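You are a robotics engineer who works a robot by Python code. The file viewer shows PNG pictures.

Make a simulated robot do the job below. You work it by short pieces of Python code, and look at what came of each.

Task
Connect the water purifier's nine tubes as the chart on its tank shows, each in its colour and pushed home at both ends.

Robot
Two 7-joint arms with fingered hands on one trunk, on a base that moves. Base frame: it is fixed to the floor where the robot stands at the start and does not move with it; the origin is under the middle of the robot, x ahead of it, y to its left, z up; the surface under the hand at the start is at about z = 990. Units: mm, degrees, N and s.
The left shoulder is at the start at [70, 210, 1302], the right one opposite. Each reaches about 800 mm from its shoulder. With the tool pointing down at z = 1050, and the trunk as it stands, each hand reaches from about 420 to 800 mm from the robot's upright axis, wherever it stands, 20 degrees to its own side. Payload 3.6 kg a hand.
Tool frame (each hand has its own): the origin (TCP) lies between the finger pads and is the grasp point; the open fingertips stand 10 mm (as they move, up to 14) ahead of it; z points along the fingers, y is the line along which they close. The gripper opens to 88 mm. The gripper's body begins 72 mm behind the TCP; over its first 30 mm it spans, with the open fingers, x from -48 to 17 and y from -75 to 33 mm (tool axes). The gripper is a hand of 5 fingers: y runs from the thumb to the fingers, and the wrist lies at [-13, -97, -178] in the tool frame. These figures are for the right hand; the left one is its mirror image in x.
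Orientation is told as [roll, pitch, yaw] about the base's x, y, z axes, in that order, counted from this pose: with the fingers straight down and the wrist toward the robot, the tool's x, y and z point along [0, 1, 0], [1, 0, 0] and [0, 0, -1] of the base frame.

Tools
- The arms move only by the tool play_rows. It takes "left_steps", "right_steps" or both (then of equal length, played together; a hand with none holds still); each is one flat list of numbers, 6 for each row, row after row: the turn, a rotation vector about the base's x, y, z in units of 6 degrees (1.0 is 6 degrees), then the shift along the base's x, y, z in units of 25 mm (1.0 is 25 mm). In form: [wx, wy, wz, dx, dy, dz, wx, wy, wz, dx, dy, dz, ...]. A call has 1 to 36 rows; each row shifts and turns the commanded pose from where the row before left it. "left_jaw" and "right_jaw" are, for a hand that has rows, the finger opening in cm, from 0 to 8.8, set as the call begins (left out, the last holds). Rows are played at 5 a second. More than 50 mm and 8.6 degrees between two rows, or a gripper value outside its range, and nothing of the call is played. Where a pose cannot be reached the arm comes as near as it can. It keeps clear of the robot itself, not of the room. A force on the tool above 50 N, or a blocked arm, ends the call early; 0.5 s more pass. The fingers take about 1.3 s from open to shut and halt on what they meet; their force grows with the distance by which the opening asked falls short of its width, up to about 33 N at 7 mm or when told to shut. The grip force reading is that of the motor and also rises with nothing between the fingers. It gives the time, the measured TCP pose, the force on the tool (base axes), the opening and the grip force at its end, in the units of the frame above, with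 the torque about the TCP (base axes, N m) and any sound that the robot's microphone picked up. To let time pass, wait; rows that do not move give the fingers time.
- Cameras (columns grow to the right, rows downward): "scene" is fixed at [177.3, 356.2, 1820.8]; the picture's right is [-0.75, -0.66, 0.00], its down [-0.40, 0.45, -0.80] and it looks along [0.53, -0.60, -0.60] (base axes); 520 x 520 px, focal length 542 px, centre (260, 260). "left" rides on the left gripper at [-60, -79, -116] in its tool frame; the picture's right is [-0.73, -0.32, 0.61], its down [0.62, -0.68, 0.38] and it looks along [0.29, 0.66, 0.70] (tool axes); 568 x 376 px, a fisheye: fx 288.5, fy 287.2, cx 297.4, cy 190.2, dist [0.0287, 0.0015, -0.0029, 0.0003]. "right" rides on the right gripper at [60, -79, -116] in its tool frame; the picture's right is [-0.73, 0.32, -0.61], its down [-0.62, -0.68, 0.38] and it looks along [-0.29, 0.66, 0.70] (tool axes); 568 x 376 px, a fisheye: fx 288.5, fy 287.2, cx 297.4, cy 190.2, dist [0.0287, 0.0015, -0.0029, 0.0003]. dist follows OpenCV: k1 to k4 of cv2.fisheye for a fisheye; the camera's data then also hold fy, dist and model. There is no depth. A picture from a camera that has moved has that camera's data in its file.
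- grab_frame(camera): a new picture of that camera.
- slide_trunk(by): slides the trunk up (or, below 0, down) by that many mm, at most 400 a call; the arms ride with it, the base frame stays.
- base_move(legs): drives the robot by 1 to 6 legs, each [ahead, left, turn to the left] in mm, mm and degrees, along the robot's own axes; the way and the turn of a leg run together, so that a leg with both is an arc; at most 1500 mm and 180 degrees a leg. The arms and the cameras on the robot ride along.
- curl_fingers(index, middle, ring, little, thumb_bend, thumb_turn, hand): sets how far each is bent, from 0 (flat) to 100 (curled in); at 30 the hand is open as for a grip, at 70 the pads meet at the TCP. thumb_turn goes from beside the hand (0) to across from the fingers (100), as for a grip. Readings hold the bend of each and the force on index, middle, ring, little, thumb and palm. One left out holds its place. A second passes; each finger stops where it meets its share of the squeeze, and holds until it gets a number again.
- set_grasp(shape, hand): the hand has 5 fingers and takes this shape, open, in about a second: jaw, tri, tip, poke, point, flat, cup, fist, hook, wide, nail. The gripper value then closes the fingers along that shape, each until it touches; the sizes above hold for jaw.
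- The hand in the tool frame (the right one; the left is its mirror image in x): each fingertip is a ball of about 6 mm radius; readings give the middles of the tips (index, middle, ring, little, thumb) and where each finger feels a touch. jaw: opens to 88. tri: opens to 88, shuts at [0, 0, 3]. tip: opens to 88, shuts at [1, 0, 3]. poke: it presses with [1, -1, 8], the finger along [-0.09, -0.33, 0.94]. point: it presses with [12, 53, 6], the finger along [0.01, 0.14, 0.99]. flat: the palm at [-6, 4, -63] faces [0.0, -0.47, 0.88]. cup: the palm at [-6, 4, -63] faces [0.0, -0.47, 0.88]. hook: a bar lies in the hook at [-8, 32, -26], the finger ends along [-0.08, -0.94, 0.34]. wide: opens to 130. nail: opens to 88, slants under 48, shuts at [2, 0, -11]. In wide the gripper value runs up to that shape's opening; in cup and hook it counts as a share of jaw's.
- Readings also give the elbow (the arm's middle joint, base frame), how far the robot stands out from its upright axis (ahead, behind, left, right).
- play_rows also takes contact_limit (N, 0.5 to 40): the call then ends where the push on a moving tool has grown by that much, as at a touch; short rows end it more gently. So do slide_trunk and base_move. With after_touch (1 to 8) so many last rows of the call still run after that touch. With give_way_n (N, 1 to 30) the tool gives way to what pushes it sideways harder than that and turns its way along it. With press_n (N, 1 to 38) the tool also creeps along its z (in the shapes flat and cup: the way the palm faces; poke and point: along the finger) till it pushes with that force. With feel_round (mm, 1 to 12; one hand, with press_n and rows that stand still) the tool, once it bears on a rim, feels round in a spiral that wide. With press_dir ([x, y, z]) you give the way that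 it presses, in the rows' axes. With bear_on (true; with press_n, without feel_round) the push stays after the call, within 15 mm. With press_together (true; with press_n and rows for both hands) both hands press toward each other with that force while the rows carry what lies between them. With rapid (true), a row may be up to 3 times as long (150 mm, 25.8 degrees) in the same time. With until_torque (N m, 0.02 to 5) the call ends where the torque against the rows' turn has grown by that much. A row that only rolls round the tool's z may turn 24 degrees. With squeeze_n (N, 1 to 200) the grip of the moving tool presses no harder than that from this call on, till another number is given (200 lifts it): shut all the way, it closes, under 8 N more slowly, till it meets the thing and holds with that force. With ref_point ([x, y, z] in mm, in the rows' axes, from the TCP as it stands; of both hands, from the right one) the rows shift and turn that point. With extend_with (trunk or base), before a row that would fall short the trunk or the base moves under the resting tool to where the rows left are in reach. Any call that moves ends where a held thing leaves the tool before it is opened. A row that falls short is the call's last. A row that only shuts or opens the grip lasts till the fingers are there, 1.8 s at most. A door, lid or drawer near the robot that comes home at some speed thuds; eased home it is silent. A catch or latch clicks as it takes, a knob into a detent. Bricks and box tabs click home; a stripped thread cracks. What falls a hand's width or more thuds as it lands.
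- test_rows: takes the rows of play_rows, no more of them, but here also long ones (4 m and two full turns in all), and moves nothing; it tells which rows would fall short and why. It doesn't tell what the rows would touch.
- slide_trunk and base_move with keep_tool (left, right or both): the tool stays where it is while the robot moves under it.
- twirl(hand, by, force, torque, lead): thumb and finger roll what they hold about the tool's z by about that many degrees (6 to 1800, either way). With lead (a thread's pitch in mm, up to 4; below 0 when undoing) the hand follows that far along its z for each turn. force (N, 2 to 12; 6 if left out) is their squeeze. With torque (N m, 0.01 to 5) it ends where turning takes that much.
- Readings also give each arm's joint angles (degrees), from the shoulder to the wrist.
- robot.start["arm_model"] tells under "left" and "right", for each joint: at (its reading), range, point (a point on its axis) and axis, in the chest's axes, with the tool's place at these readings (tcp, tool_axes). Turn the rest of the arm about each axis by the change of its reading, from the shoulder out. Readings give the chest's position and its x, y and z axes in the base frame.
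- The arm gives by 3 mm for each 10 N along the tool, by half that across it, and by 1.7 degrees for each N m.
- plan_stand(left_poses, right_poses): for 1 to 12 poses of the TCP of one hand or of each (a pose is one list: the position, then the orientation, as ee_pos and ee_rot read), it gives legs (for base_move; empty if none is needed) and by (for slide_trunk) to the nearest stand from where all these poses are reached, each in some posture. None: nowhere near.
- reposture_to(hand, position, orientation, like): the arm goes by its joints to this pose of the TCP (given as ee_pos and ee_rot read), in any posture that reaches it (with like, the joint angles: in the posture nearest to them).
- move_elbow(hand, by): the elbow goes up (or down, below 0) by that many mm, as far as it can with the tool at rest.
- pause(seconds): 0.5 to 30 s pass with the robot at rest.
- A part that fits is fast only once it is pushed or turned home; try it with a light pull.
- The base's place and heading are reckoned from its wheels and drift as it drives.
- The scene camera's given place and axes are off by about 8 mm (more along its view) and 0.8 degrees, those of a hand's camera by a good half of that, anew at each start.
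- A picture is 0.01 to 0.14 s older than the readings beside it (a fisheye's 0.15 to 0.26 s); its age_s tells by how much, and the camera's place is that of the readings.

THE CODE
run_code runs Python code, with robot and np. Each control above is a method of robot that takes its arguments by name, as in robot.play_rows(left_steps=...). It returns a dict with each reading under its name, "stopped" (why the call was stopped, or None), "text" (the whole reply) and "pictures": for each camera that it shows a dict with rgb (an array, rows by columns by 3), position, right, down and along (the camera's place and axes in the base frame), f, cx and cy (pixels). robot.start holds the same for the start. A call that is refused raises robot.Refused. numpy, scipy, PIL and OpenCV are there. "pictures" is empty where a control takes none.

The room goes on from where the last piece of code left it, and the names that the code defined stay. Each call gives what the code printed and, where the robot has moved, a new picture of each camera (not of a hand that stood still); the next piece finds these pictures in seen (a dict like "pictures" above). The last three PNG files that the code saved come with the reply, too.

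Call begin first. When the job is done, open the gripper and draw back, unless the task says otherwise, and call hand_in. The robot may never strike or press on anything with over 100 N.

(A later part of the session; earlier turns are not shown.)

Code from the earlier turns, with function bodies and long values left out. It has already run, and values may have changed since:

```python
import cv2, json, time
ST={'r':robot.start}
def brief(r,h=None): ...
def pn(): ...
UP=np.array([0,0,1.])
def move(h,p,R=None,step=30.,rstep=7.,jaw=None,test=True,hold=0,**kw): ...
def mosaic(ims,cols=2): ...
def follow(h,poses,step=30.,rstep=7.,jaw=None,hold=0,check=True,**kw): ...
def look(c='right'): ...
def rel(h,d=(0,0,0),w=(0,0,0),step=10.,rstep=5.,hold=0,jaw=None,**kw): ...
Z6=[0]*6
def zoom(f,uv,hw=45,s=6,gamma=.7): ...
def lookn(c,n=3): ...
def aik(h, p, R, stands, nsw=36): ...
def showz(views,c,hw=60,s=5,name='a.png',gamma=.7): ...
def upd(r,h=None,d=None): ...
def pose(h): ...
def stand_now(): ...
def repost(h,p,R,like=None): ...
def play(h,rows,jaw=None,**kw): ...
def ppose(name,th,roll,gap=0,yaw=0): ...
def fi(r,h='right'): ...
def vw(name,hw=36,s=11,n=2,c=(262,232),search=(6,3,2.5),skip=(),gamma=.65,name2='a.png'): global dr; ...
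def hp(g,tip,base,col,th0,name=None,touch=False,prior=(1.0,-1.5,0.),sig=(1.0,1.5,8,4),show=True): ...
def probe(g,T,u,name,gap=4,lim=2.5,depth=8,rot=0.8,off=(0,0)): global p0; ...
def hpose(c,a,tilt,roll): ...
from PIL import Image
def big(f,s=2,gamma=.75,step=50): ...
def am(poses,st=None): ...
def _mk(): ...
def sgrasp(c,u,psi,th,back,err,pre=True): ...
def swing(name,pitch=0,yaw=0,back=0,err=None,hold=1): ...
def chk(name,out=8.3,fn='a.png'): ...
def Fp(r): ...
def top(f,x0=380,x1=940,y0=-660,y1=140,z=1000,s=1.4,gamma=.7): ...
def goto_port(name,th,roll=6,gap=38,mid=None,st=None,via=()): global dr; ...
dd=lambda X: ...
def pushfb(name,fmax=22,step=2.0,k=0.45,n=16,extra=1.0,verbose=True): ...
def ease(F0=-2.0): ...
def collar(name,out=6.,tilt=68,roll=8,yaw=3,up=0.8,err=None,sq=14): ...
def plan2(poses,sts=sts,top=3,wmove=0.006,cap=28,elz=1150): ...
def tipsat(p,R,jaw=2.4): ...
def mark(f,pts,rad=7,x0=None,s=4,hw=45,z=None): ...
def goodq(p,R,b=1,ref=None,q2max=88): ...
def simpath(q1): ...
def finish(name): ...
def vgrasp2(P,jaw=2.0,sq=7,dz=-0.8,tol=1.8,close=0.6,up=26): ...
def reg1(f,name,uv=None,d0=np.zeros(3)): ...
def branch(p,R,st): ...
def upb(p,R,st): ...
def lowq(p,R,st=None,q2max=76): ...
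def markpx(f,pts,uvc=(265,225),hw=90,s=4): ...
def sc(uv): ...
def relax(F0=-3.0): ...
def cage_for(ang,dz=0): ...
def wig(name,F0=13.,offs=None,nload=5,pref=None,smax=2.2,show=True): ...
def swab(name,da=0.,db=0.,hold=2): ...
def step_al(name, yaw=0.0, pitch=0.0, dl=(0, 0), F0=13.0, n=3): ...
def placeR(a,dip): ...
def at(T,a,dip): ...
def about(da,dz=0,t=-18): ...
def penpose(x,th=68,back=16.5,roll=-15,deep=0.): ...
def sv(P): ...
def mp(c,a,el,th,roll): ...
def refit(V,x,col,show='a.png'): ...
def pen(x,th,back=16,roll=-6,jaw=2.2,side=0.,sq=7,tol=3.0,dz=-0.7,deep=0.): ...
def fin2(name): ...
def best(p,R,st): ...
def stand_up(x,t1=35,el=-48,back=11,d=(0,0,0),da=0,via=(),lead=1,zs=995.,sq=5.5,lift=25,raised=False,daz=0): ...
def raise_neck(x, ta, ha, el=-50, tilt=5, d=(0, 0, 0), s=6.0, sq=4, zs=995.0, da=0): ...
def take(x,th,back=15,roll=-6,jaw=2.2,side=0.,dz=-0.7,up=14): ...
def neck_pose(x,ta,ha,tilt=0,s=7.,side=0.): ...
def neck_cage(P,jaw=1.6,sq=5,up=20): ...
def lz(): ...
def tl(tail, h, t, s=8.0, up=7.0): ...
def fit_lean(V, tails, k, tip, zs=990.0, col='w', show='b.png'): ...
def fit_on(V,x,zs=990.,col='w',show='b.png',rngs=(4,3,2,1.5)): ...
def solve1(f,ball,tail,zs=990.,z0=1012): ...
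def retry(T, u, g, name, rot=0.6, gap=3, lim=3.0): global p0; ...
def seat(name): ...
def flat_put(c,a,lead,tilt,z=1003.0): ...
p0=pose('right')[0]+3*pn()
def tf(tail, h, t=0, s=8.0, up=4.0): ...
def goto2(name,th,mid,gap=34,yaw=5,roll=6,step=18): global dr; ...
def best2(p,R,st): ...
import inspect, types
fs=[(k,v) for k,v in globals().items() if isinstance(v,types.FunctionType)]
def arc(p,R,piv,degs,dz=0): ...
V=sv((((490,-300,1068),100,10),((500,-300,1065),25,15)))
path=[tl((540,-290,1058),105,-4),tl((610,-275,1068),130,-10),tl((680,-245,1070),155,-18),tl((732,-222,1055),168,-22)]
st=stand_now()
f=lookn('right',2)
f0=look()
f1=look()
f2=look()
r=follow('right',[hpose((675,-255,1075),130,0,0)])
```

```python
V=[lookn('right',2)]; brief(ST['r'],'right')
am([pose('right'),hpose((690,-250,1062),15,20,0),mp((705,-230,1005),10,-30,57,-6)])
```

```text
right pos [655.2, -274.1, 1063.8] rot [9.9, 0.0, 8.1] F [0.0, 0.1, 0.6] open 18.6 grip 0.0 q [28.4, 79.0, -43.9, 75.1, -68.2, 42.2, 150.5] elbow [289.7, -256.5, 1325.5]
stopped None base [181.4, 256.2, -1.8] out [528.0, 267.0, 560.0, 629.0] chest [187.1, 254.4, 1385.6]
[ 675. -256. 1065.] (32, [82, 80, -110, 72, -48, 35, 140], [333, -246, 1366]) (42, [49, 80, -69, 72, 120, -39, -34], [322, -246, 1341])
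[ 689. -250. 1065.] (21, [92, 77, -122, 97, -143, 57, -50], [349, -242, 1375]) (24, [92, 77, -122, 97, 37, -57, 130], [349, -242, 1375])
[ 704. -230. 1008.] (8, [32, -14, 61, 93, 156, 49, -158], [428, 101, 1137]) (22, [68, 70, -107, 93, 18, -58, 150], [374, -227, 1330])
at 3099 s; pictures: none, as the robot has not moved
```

```python
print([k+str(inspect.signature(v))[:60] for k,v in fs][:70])
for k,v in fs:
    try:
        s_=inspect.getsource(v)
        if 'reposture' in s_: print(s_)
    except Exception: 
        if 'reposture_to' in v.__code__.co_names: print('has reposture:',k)
P=hpose((660,-270,1130),40,35,0); q,m=lowq(*P); print(q.round(),m); simpath(q)
```

```text
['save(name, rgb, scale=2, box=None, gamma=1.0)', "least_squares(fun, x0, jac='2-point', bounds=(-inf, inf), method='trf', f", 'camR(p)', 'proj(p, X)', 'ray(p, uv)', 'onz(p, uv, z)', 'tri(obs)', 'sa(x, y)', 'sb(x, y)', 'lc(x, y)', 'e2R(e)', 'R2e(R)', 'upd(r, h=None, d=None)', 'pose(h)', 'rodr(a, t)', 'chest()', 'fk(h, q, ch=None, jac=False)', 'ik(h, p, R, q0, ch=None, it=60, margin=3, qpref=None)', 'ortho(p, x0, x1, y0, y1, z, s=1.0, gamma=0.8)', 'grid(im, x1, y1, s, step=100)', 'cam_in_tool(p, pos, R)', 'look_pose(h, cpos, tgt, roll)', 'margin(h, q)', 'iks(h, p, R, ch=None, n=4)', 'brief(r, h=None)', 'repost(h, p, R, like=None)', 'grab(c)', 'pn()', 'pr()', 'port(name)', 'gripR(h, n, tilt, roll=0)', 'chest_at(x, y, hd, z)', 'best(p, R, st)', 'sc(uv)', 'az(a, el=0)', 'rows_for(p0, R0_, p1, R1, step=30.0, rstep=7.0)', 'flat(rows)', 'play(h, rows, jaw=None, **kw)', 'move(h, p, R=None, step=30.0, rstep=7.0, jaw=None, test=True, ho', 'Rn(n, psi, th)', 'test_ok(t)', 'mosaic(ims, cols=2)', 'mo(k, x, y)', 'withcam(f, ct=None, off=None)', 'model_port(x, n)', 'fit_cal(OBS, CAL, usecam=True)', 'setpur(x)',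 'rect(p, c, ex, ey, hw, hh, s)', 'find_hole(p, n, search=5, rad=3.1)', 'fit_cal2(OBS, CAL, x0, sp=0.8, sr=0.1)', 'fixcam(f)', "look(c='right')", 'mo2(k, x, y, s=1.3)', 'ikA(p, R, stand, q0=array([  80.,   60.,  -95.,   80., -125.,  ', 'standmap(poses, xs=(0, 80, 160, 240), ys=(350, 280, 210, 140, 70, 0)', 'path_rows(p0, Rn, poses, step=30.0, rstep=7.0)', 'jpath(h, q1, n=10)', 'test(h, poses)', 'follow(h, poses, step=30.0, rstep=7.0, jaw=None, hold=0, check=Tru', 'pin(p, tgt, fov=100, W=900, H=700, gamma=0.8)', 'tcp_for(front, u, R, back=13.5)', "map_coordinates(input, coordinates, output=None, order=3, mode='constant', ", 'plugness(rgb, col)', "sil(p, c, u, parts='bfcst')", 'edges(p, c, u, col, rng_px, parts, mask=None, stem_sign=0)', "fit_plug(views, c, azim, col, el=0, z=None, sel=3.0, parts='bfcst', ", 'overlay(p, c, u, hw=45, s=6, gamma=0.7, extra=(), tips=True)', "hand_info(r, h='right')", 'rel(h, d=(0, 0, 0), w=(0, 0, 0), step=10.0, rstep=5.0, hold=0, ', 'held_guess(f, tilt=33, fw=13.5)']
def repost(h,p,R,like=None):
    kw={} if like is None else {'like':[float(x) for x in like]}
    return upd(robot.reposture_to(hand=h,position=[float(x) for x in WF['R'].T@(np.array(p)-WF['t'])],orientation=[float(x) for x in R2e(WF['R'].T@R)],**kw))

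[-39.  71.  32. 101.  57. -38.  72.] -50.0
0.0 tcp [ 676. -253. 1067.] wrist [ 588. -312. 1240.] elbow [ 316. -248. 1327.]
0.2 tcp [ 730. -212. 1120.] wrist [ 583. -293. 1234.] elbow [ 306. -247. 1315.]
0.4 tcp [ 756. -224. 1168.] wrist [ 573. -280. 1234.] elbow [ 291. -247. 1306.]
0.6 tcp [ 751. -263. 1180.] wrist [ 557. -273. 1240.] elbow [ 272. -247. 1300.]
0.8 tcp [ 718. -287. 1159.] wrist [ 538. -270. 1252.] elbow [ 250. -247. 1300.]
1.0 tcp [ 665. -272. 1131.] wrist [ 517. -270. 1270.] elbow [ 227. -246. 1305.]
at 3099 s; pictures: none, as the robot has not moved
```

```python
for c,a,t in (((650,-290,1100),40,25),((660,-280,1100),30,30),((680,-270,1110),50,30)):
    P=hpose(c,a,t,0); q,m=goodq(*P); print(c,a,t,q.round(),m.round()); simpath(q)
```

```text
(650, -290, 1100) 40 25 [-31.  71.  24.  98.  53. -44.  68.] -50.0
0.0 tcp [ 676. -253. 1067.] wrist [ 588. -312. 1240.] elbow [ 316. -248. 1327.]
0.2 tcp [ 734. -219. 1119.] wrist [ 585. -294. 1234.] elbow [ 308. -247. 1316.]
0.4 tcp [ 762. -239. 1163.] wrist [ 576. -282. 1233.] elbow [ 295. -246. 1306.]
0.6 tcp [ 754. -282. 1169.] wrist [ 563. -275. 1236.] elbow [ 279. -246. 1299.]
0.8 tcp [ 716. -308. 1139.] wrist [ 546. -273. 1244.] elbow [ 259. -245. 1296.]
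1.0 tcp [ 655. -292. 1101.] wrist [ 527. -273. 1258.] elbow [ 238. -245. 1297.]
(660, -280, 1100) 30 30 [-30.  72.  20. 101.  40. -45.  90.] -50.0
0.0 tcp [ 676. -253. 1067.] wrist [ 588. -312. 1240.] elbow [ 316. -248. 1327.]
0.2 tcp [ 732. -215. 1115.] wrist [ 585. -290. 1233.] elbow [ 308. -247. 1316.]
0.4 tcp [ 759. -224. 1157.] wrist [ 576. -273. 1230.] elbow [ 295. -246. 1307.]
0.6 tcp [ 756. -260. 1167.] wrist [ 564. -261. 1232.] elbow [ 280. -246. 1300.]
0.8 tcp [ 723. -288. 1141.] wrist [ 548. -253. 1238.] elbow [ 261. -246. 1296.]
1.0 tcp [ 665. -282. 1101.] wrist [ 530. -248. 1249.] elbow [ 241. -245. 1298.]
(680, -270, 1110) 50 30 [-19.  72.  14.  91.  69. -39.  50.] -50.0
0.0 tcp [ 676. -253. 1067.] wrist [ 588. -312. 1240.] elbow [ 316. -248. 1327.]
0.2 tcp [ 737. -223. 1126.] wrist [ 587. -299. 1238.] elbow [ 310. -247. 1318.]
0.4 tcp [ 768. -246. 1173.] wrist [ 582. -291. 1239.] elbow [ 301. -246. 1309.]
0.6 tcp [ 765. -288. 1177.] wrist [ 573. -286. 1243.] elbow [ 289. -246. 1302.]
0.8 tcp [ 734. -305. 1144.] wrist [ 561. -285. 1250.] elbow [ 275. -246. 1297.]
1.0 tcp [ 685. -272. 1111.] wrist [ 547. -286. 1259.] elbow [ 259. -245. 1295.]
at 3099 s; pictures: none, as the robot has not moved
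```

```python
P=hpose((680,-260,1085),20,25,0)
q,M,el=aik('right',*P,[stand_now()],36)
for j in range(36):
    if M[0,j,1]>5: print(q[0,j,1].round(),M[0,j,1].round(),el[0,j].round())
```

```text
[ -1.  75. -12. 102.  31. -59. 108.] 22.0 [ 281. -244. 1302.]
[ -4.  68.  -3. 102.  29. -63. 100.] 18.0 [ 274. -233. 1267.]
[ -4.  60.   4. 102.  26. -67.  93.] 14.0 [ 272. -216. 1234.]
[ -3.  53.   9. 102.  23. -70.  85.] 11.0 [ 274. -196. 1203.]
[ -0.  45.  14. 102.  19. -73.  77.] 8.0 [ 281. -172. 1175.]
[  2.  38.  18. 102.  15. -76.  69.] 5.0 [ 292. -145. 1152.]
[ 35.  -4.  57. 102. -16. -75.  13.] 6.0 [ 442.   47. 1143.]
[ 41.  -8.  65. 102. -20. -73.   5.] 8.0 [ 466.   65. 1164.]
[ 49. -10.  72. 102. -23. -70.  -2.] 11.0 [ 489.   79. 1190.]
[ 56. -12.  80. 102. -27. -67. -10.] 11.0 [ 510.   88. 1219.]
[ 64. -13.  88. 102. -29. -63. -18.] 10.0 [ 528.   91. 1252.]
[ 71. -13.  97. 102. -32. -59. -26.] 10.0 [ 542.   90. 1286.]
[ 79. -11. 105. 102. -33. -55. -34.] 12.0 [ 553.   83. 1321.]
[ 86.  -9. 113. 102. -34. -50. -42.] 14.0 [ 559.   71. 1355.]
[ 93.  -5. 120. 102. -35. -46. -51.] 18.0 [ 562.   55. 1389.]
[ 99.  -1. 127. 102. -34. -41. -60.] 20.0 [ 559.   35. 1420.]
[105.   4. 133. 102. -32. -37. -71.] 14.0 [ 553.   11. 1447.]
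[110.   9. 139. 102. -28. -33. -83.] 8.0 [ 542.  -16. 1471.]
[ -50.  138.  -16.  102.   15.  -27. -166.] 6.0 [ 442. -161. 1507.]
[-46. 123.  -6. 102.  28. -33. 165.] 7.0 [ 392. -208. 1480.]
[-45. 115.   0. 102.  32. -37. 153.] 19.0 [ 367. -226. 1458.]
[-47. 108.   8. 102.  34. -42. 143.] 19.0 [ 345. -240. 1433.]
[-55. 100.  23. 102.  35. -46. 133.] 11.0 [ 324. -249. 1403.]
[  82.   85. -108.  102.   34.  -51.  124.] 30.0 [ 306. -253. 1371.]
[ 14.  82. -34. 102.  33. -55. 116.] 26.0 [ 292. -251. 1337.]
at 3099 s; pictures: none, as the robot has not moved
```

```python
r=rel('right',(-50,0,40),step=15)
P=hpose((630,-280,1105),25,25,0); q,M,el=aik('right',*P,[stand_now()],72); c_=np.abs(q[0,:,1]-[5,78,-20,102,31,-57,110]).sum(1)+1e3*(M[0,:,1]<10); j=c_.argmin(); q1=q[0,j,1]; print(q1.round(),M[0,j,1].round()); simpath(q1)
r=repost('right',*P,like=q1); brief(r,'right')
V+=sv((((690,-255,1062),18,20),))
showz(V,np.array([700,-232,1005.]),hw=55,s=5); print([v['position'] for v in V])
```

```text
[  4. 102. -39. 108.  33. -37. 130.] 36.0
0.0 tcp [ 626. -253. 1107.] wrist [ 538. -312. 1280.] elbow [ 276. -258. 1400.]
0.2 tcp [ 663. -233. 1133.] wrist [ 535. -297. 1277.] elbow [ 275. -258. 1407.]
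0.4 tcp [ 687. -235. 1152.] wrist [ 531. -281. 1273.] elbow [ 275. -257. 1414.]
0.6 tcp [ 692. -251. 1154.] wrist [ 526. -264. 1270.] elbow [ 276. -257. 1421.]
0.8 tcp [ 676. -271. 1137.] wrist [ 521. -248. 1266.] elbow [ 277. -256. 1428.]
1.0 tcp [ 634. -281. 1107.] wrist [ 515. -230. 1263.] elbow [ 280. -254. 1435.]
right pos [608.1, -297.5, 1107.8] rot [25.1, 0.0, -66.9] F [-0.3, -0.4, -0.5] open 18.6 grip 0.0 q [6.9, 103.1, -41.9, 109.7, 32.2, -37.4, 131.4] elbow [251.4, -259.8, 1436.5]
stopped None base [181.4, 256.2, -1.8] out [458.0, 267.0, 560.0, 593.0] chest [187.0, 254.6, 1385.9]
[array([ 587.82, -233.05, 1188.23]), array([ 677.91, -172.58, 1193.02])]
at 3104 s; pictures: scene, right, a.png
```

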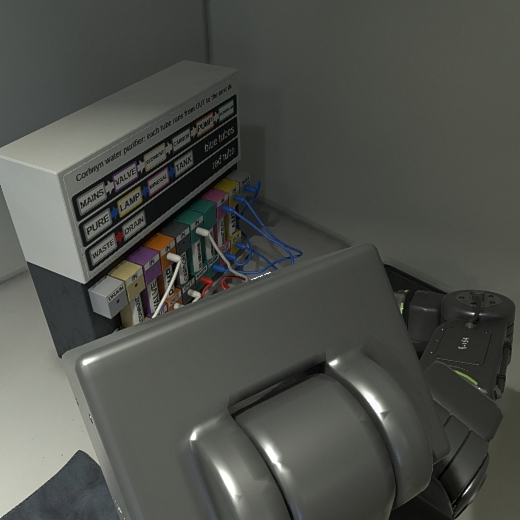

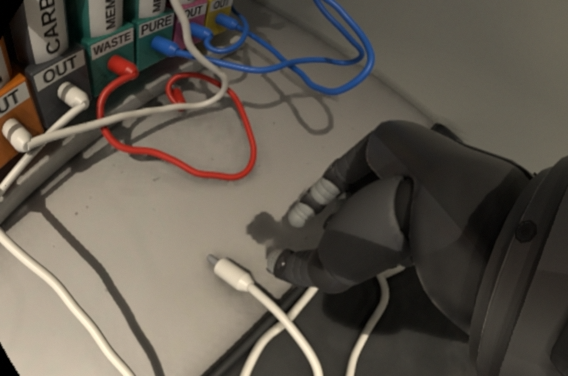

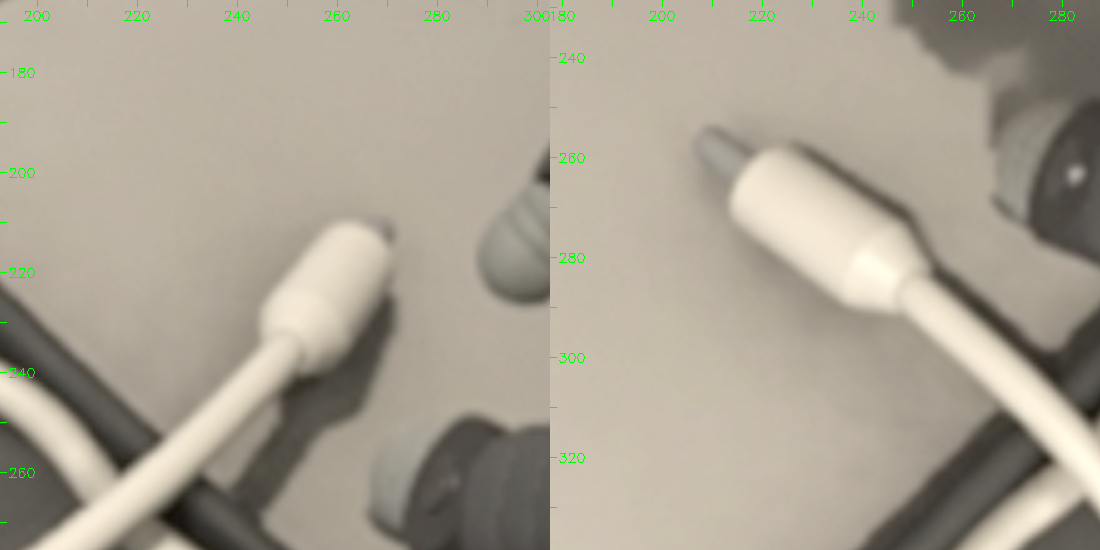

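```python
x=fit_lean(V,[(249.5,235.5),(250,286.5)],1,(207.5,256))
y=solve1(V[1],(210,258),(250,286.5))
st=stand_now()
for a in (x[3],x[3]+6,x[3]+12): print(round(a),best(*penpose(np.r_[x[:3],a,x[4]],57,15.5,-6),st),best(*penpose(np.r_[x[:3],a,x[4]],57,15.5,-6),st+[0,60,0,0]))
brief(ST['r'],'right')
```

```text
tail [ 690.8 -239.1 1005.2] tip [ 729.5 -238.   992. ] len 40.9 az,el 1.6 -18.8
fit [ 717.5 -239.3  994.1    0.2  -19.1] [40, 46] 0.27 ball [ 727.  -239.2  990.8]
ball [ 726.9 -238.   992.9] tail [ 690.8 -239.1 1004.9] res [0.] x [ 717.3 -238.3  996.1    1.7  -18.4]
0 19 28
6 26 33
12 31 41
right pos [667.4, -275.1, 1065.2] rot [19.8, -0.1, -74.0] F [0.3, 0.1, -1.2] open 18.6 grip 0.0 q [14.7, 73.5, -29.7, 99.0, 30.3, -65.4, 109.4] elbow [285.8, -248.1, 1294.4]
stopped None base [181.4, 256.2, -1.8] out [514.0, 267.0, 560.0, 568.0] chest [186.8, 254.8, 1385.9]
at 3104 s; pictures: b.png
```

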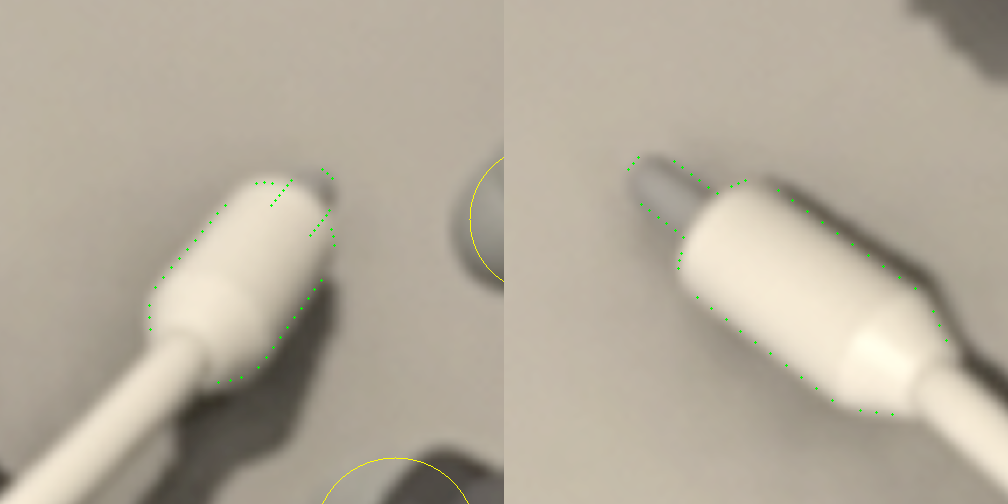

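```python
x=np.array([717.4,-238.7,996.3,2.,-18.5])
for th,roll,back in ((57,-6,15.5),(52,-6,15.5),(52,-10,15.5),(55,-10,16.5),(50,-10,16.5)):
    print(th,roll,back,np.round(tipsat(*penpose(x,th,back,roll),2.0),1).tolist(),best(*penpose(x,th,back,roll),st))
```

```text
57 -6 15.5 [[709.3, -254.8, 1007.2], [698.4, -256.4, 998.5], [701.6, -222.8, 999.6]] 21
52 -6 15.5 [[709.6, -254.8, 1006.7], [698.0, -256.4, 999.0], [701.6, -222.8, 999.6]] 17
52 -10 15.5 [[710.0, -254.3, 1007.7], [698.4, -256.6, 1000.2], [701.2, -223.0, 998.5]] 17
55 -10 16.5 [[708.8, -254.3, 1008.3], [697.7, -256.6, 1000.2], [700.3, -223.0, 998.8]] 20
50 -10 16.5 [[709.1, -254.3, 1007.8], [697.3, -256.6, 1000.7], [700.3, -223.0, 998.8]] 15
at 3104 s; pictures: none, as the robot has not moved
```

```python
ok=take(x,57,back=16,roll=-8,jaw=2.2,dz=-1.0); print(ok); brief(ST['r'],'right')
```

```text
[[709.0, -255.5, 1008.0], [698.2, -257.5, 999.4], [700.9, -221.9, 999.1]]
z-want 3.6
t 3109.7 open 20.6 ff [0.0, 0.0, 0.1] tips [[7.3, 16.6, 2.7], [-7.8, 17.0, 2.9], [-0.2, -17.2, 2.7]] F [-0.5, -0.8, 0.9] touch [] stopped in row 7 (right h
HALT touched too high
False
right pos [679.0, -257.9, 1007.3] rot [37.8, -7.6, -87.3] F [-0.5, -0.8, 0.9] open 20.6 grip 0.0 q [7.7, 60.3, -31.0, 95.9, -3.5, -65.4, 140.5] elbow [284.9, -218.2, 1223.2]
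stopped stopped in row 7 (right hand): the force on the tool changed by as much as was asked; the commanded pose now lies on the row's line, as far along as the tool got base [181.4, 256.2, -1.8] out [531.0, 267.0, 560.0, 547.0] chest [186.2, 253.5, 1383.4]
at 3110 s; pictures: scene, right, a.png
```

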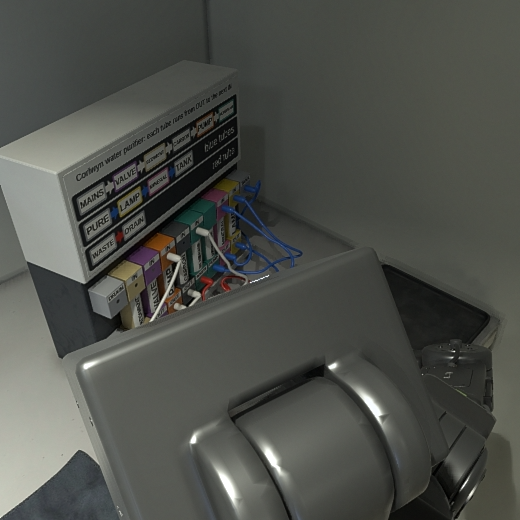

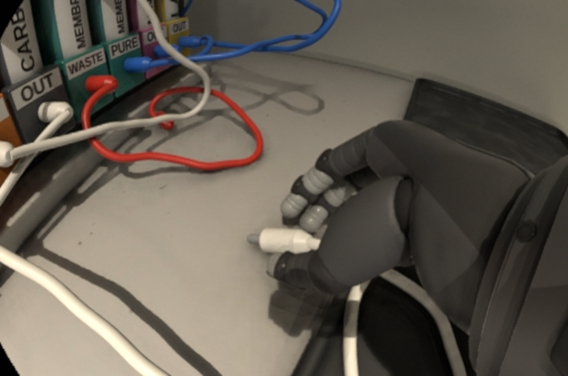

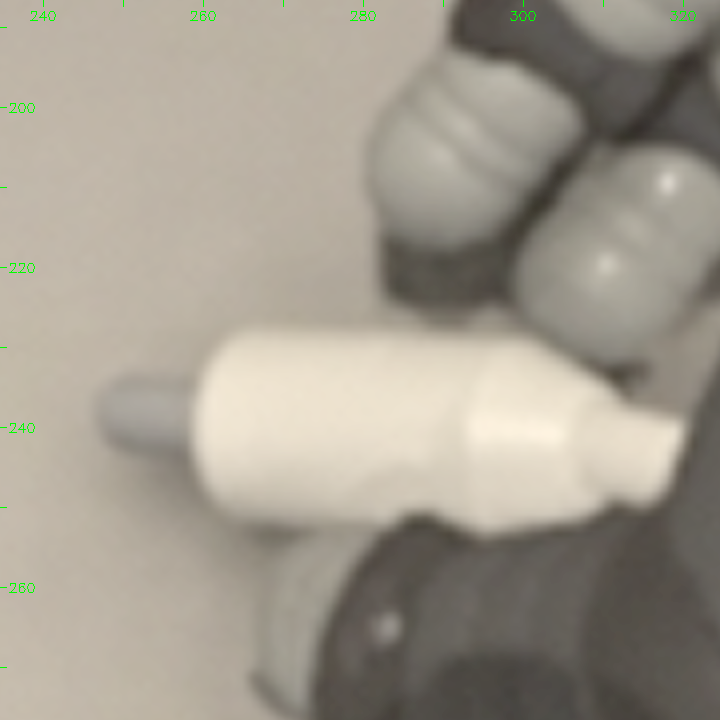

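```python
r=play('right',[Z6]*3); print(r['right_finger forces'],r['right_fingertips'],r.get('right_touch'),r['right_mean force'])
p,R=penpose(x,57,16,-8); tips=np.array(r['right_fingertips']); pc,Rc=pose('right'); print((pc+tips@Rc.T).round(1))
r=move('right',p-UP*1.0,R,step=1.2,contact_limit=2.5,test=False,hold=1); print((pose('right')[0]-p).round(1)); print(r['right_finger forces'],r.get('right_touch'),r['right_wrist_force'],r['stopped'])
Image.fromarray(zoom(look(),(280,232),45,8,.65)).save('a.png')
```

```text
[0.0, 0.0, 0.0, 0.0, 0.1, 0.0] [[7.3, 16.6, 2.7], [-7.8, 17.0, 2.9], [-20.5, -5.7, -47.4], [-31.4, -7.1, -52.1], [-0.1, -18.0, 3.0]] None [0.38, -0.22, 1.21]
[[ 707.7 -254.1 1011.9]
 [ 696.1 -256.6 1002.5]
 [ 653.1 -233.2 1031. ]
 [ 641.6 -233.1 1027.8]
 [ 699.5 -221.  1002.5]]
[-1.1  0.5  3.3]
[0.0, 0.0, 0.0, 0.0, 0.0, 0.1] None [0.8, -0.6, 2.6] stopped in row 4 (right hand): the force on the tool changed by as much as was asked; the commanded pose now lies on the row's line, as far along as the tool got
at 3112 s; pictures: scene, a.png
```

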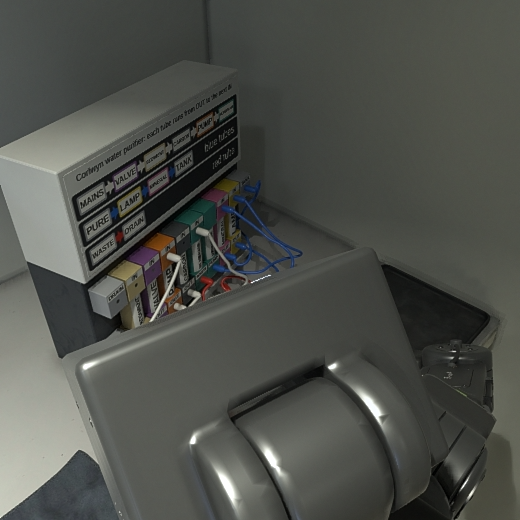

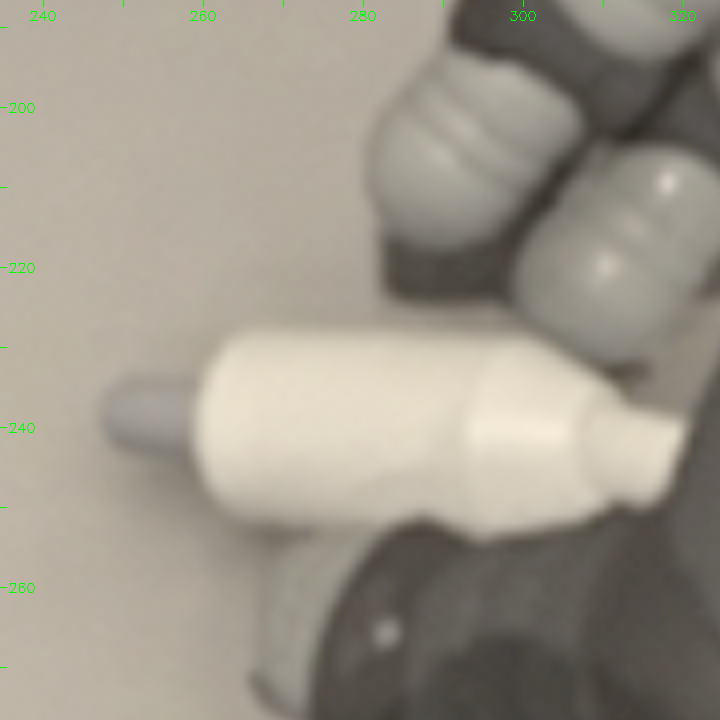

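```python
p,R=penpose(x,51,16,-9)
r=move('right',p+UP*4,R,step=2,rstep=2,test=False,hold=1)
r=move('right',p-UP*1.0,R,step=1.2,contact_limit=2.2,test=False,hold=1); e=(pose('right')[0]-p); print(e.round(1)); fi(r); f0=look(); f1=f2=f0
if e[2]<1.0:
    r=play('right',[Z6]*7,jaw=0.6,squeeze_n=7); fi(r); f1=look()
    r=rel('right',(0,0,12),step=4,hold=2); fi(r); f2=look()
Image.fromarray(mosaic([zoom(f,(280,232),45,5,.65) for f in (f0,f1,f2)],3)).save('a.png')
```

```text
[ 1.7 -0.1  0.4]
t 3114.9 open 21.2 ff [0.0, 0.0, 0.1] tips [[7.3, 16.6, 2.7], [-7.8, 17.0, 2.9], [-0.1, -17.3, 3.1]] F [0.8, -0.1, 0.5] touch [] stopped in row 5 (right h
t 3116.8 open 7.5 ff [3.1, 2.2, 4.9] tips [[8.0, 10.9, 4.7], [-6.6, 9.7, 3.4], [0.8, -10.4, 1.3]] F [0.03, 0.05, 0.75] touch [[6.0, 7.0, 5.6], [-4.0, 7.6, 2.3], [0.0, -5.8, 3.2]] 
t 3117.9 open 7.2 ff [2.3, 2.2, 4.9] tips [[8.0, 10.9, 4.7], [-6.6, 9.7, 3.4], [0.8, -10.4, 1.3]] F [-0.58, -0.04, -0.43] touch [[6.2, 7.0, 5.5], [-5.2, 5.7, 2.7], [0.1, -5.8, 2.5]]
at 3118 s; pictures: scene, right, a.png
```

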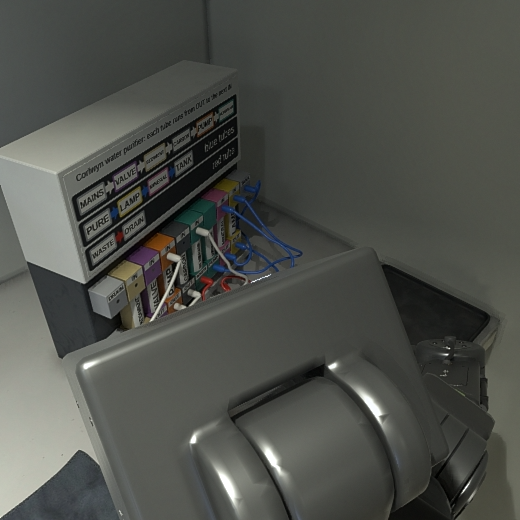

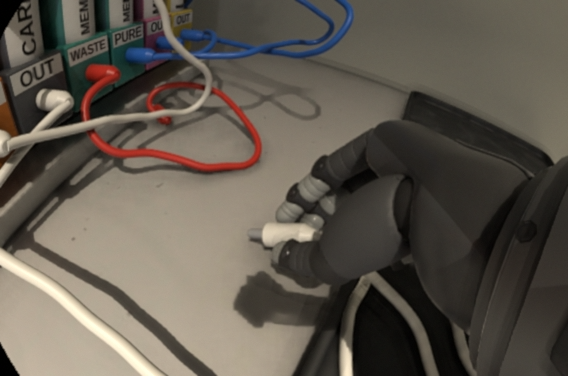

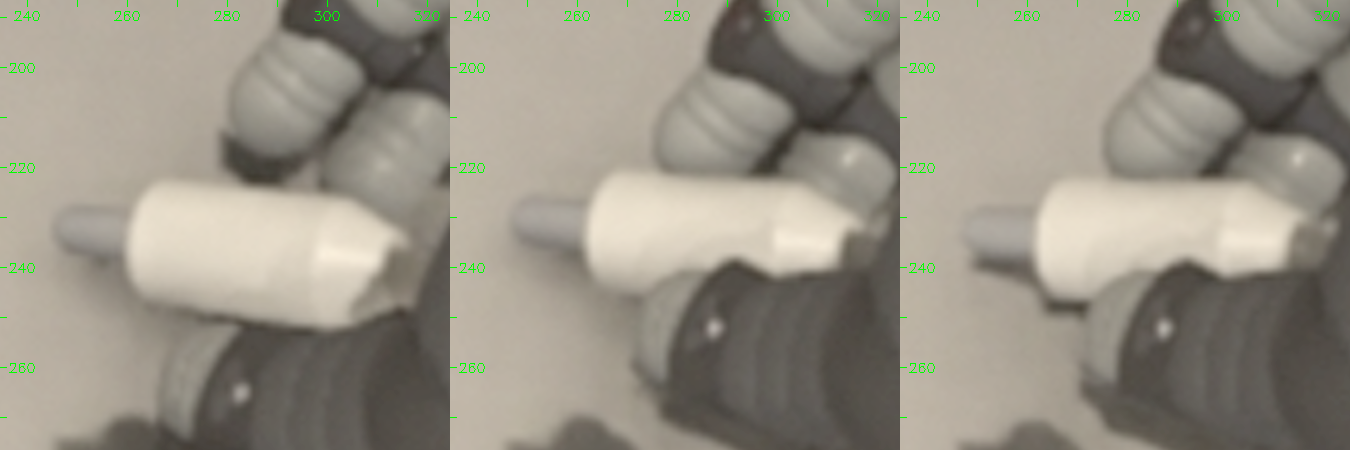

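```python
p,R=pose('right')
mid=[(p+UP*65,R),mp((725,-175,1105),12,-20,57,-3),mp((735,-105,1100),16,-8,58,3)]
pp,RR=ppose('L1',60,6,70,5); st=stand_now(); print([best(*m,st) for m in mid+[(pp,RR)]])
r=follow('right',mid,step=18,hold=1); fi(r); brief(r,'right')
if r['right_joint angles'][6]>155: r=upd(robot.move_elbow(hand='right',by=-75)); brief(r,'right')
r=follow('right',[(pp+UP*10,RR)],step=12,hold=3); fi(r); brief(r,'right')
dr=np.zeros(6); g=vw('L1',c=(245,232),hw=42,s=10)
Image.fromarray(big(g)).save('b.png'); Image.fromarray(cv2.resize(lookn('left',3)['rgb'][130:376,280:568],None,fx=3,fy=3,interpolation=cv2.INTER_CUBIC)).save('c.png')
```

```text
[12, 16, 14, 17]
t 3121.1 open 8.7 ff [3.6, 3.1, 5.5] tips [[6.7, 10.8, 3.4], [-6.6, 9.7, 3.4], [0.8, -10.4, 1.3]] F [-0.8, -0.3, -0.4] touch [[4.6, 6.5, 4.1], [-4.6, 6.9, 0.9], [-0.7, -5.4, 1.3]] 
right pos [717.8, -127.0, 1103.4] rot [50.3, 2.8, -76.4] F [-0.8, -0.3, -0.4] open 8.7 grip 6.2 q [10.8, 57.9, -26.6, 115.3, 2.2, -68.8, 138.8] elbow [295.6, -211.7, 1217.2]
stopped None base [181.4, 256.2, -1.8] out [566.0, 267.0, 561.0, 542.0] chest [186.3, 253.9, 1383.4]
t 3122.7 open 8.8 ff [3.4, 2.8, 5.4] tips [[6.7, 10.8, 3.4], [-6.6, 9.7, 3.4], [0.8, -10.4, 1.3]] F [0.16, -0.37, -0.46] touch [[4.7, 8.0, 3.7], [-4.9, 6.8, 2.3], [-0.4, -6.6, 2.1]] 
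right pos [751.2, -105.1, 1068.5] rot [59.8, 6.4, -84.2] F [-0.2, -0.4, -0.3] open 8.8 grip 5.9 q [12.5, 43.2, -28.5, 105.2, -14.2, -67.5, 149.1] elbow [316.8, -159.3, 1159.4]
stopped None base [181.4, 256.2, -1.8] out [596.0, 267.0, 561.0, 488.0] chest [186.2, 253.9, 1383.3]
reg right [-0.78  2.09 -0.68 -0.04  0.14  0.21] {'L1': 0.01, 'U1': 0.02, 'U2': 0.03}
hole px [192.3 239.9]
at 3123 s; pictures: scene, right, a.png, b.png, c.png
```

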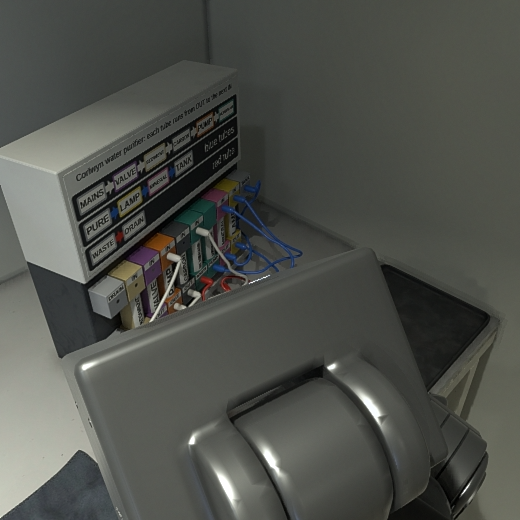

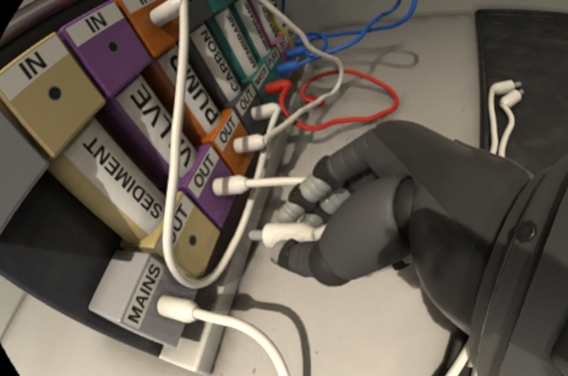

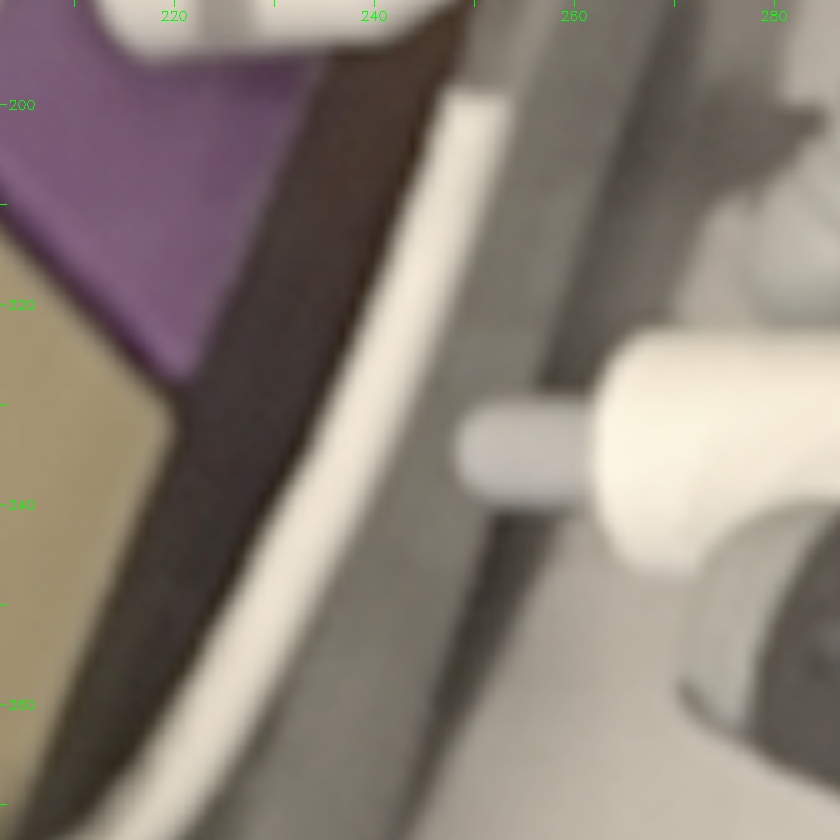

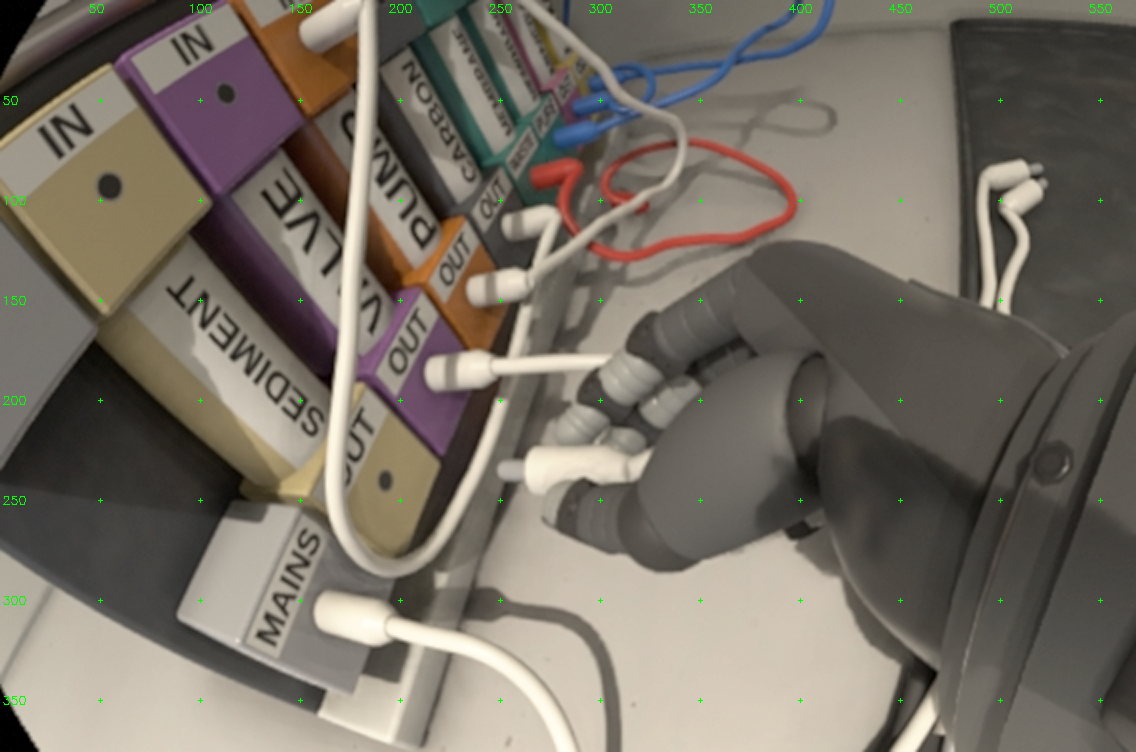

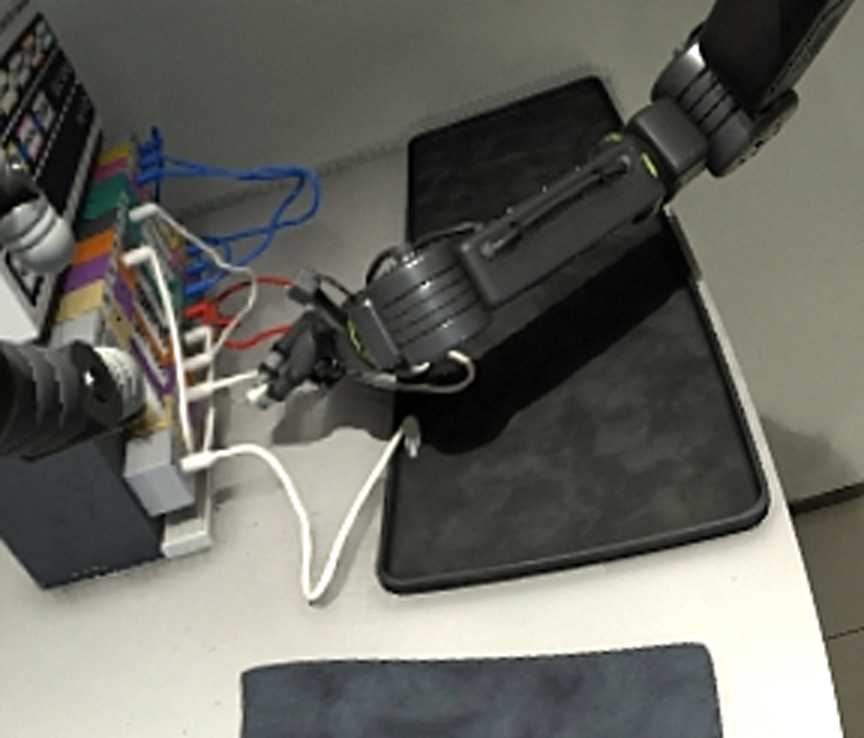

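```python
p,R=ppose('L1',60,6,26,5); g0=g
r=follow('right',[(p+UP*9,R)],step=10,hold=3); fi(r); brief(r,'right')
g=vw('L1',c=(255,240),hw=42,s=10); Image.fromarray(zoom(g,(260,240),110,4,.7)).save('b.png')
```

```text
t 3124.4 open 7.7 ff [2.4, 2.6, 4.7] tips [[6.8, 11.1, 4.6], [-8.7, 9.1, 2.2], [0.8, -10.4, 1.3]] F [0.01, -0.27, -0.56] touch [[4.5, 7.1, 5.2], [-4.9, 7.2, 1.6], [-0.1, -5.2, 3.9]] 
right pos [794.5, -96.4, 1069.3] rot [60.0, 6.0, -84.1] F [0.3, 0.1, 0.5] open 7.7 grip 5.0 q [20.0, 37.2, -30.1, 95.9, -15.1, -65.2, 145.7] elbow [351.4, -134.3, 1154.6]
stopped None base [181.4, 256.2, -1.8] out [640.0, 267.0, 561.0, 461.0] chest [186.4, 254.4, 1383.2]
reg right [-0.78  2.23 -0.91 -0.03  0.09  0.17] {'L1': 0.01, 'U1': 0.01, 'U2': 0.02}
hole px [242.6 240.2]
at 3124 s; pictures: scene, right, a.png, b.png
```

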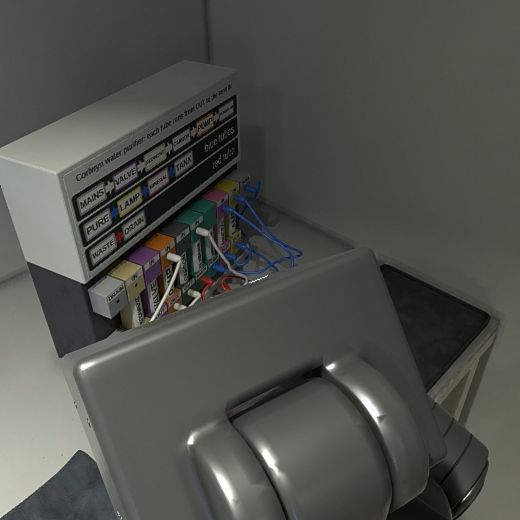

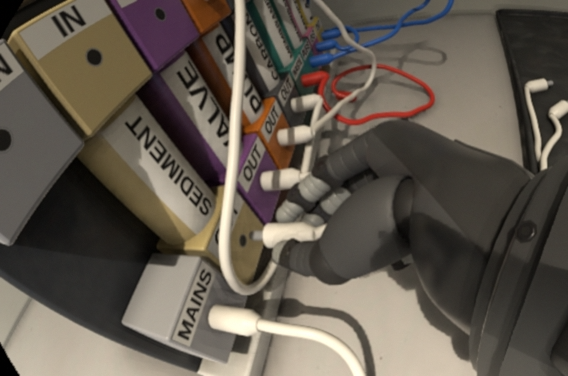

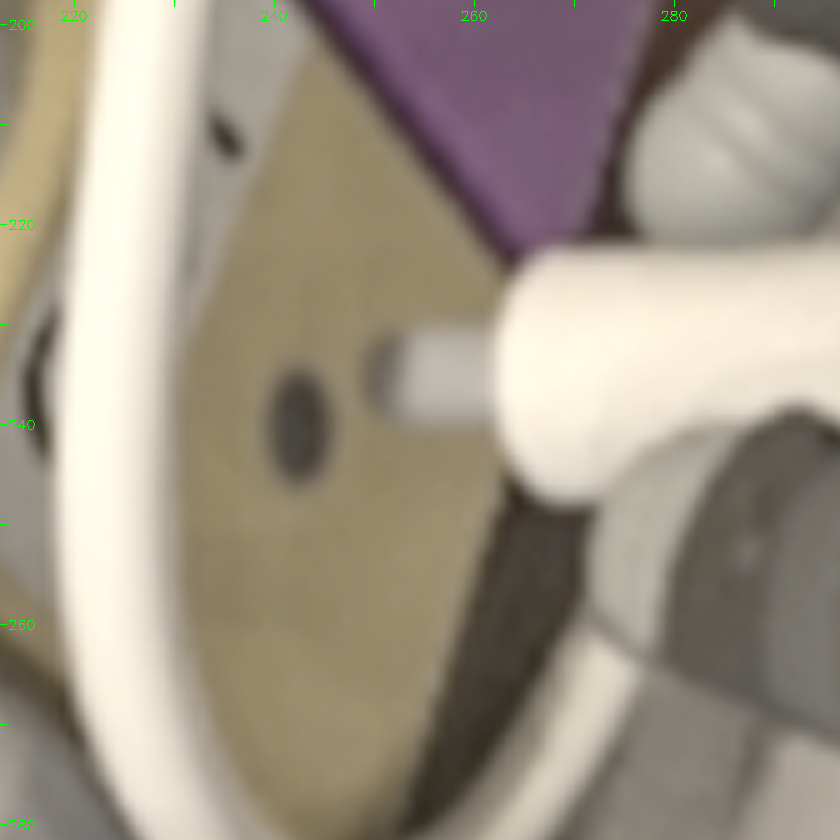

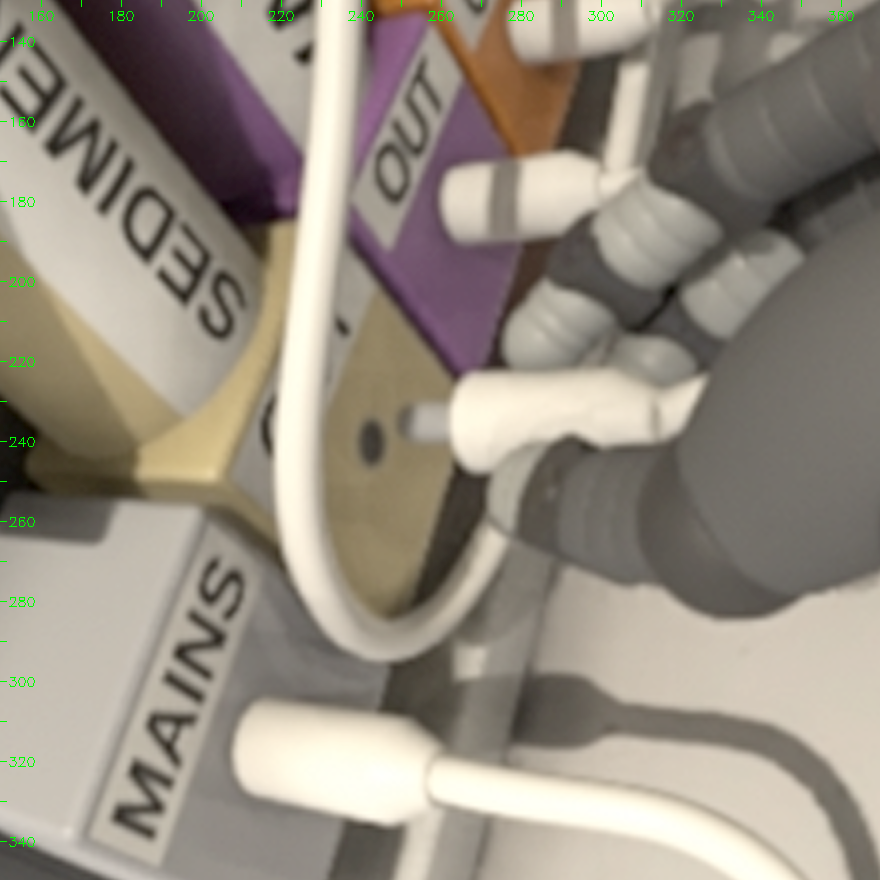

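```python
T,u=hp(g,(248.8,235.4),(262.2,235.2),'w',61.5,'L1',prior=(0.6,0.2,-3.5),sig=(0.9,1.0,7,5))
g=probe(g,T,u,'L1',rot=0.8,gap=4,lim=3.0); print(((pose('right')[0]-p0)@pn()).round(1))
```

```text
front,ey,ev,th,yaw [14.3  0.7  0.4 60.7 -4. ] cost 0.1 nE 0 apex [248.8 235.4] base [262.2 235.3]
tip rel port (n,r,up): [-10.64  -1.74   8.13] axis az/el err [-0.7 -0.4]
adv 4.1 F(n,r,z) [-1.9 -0.4  0.2] ff [3.8, 3.4, 0.1, 0.0, 6.6, 0.0] stop 
t 3128.4 open 7.3 ff [3.8, 3.4, 6.6] tips [[7.9, 9.8, 3.0], [-6.0, 10.5, 4.0], [-1.5, -10.0, 1.4]] F [-1.9, 0.0, 0.2] touch [[6.3, 7.1, 3.8], [-5.3, 7.0, 1.6], [-0.7, -4.9, 2.7]] stopped in row 11 (right 
register: too few 1
hole px [255.2 233.3]
4.1
at 3128 s; pictures: scene, right, b.png, a.png
```

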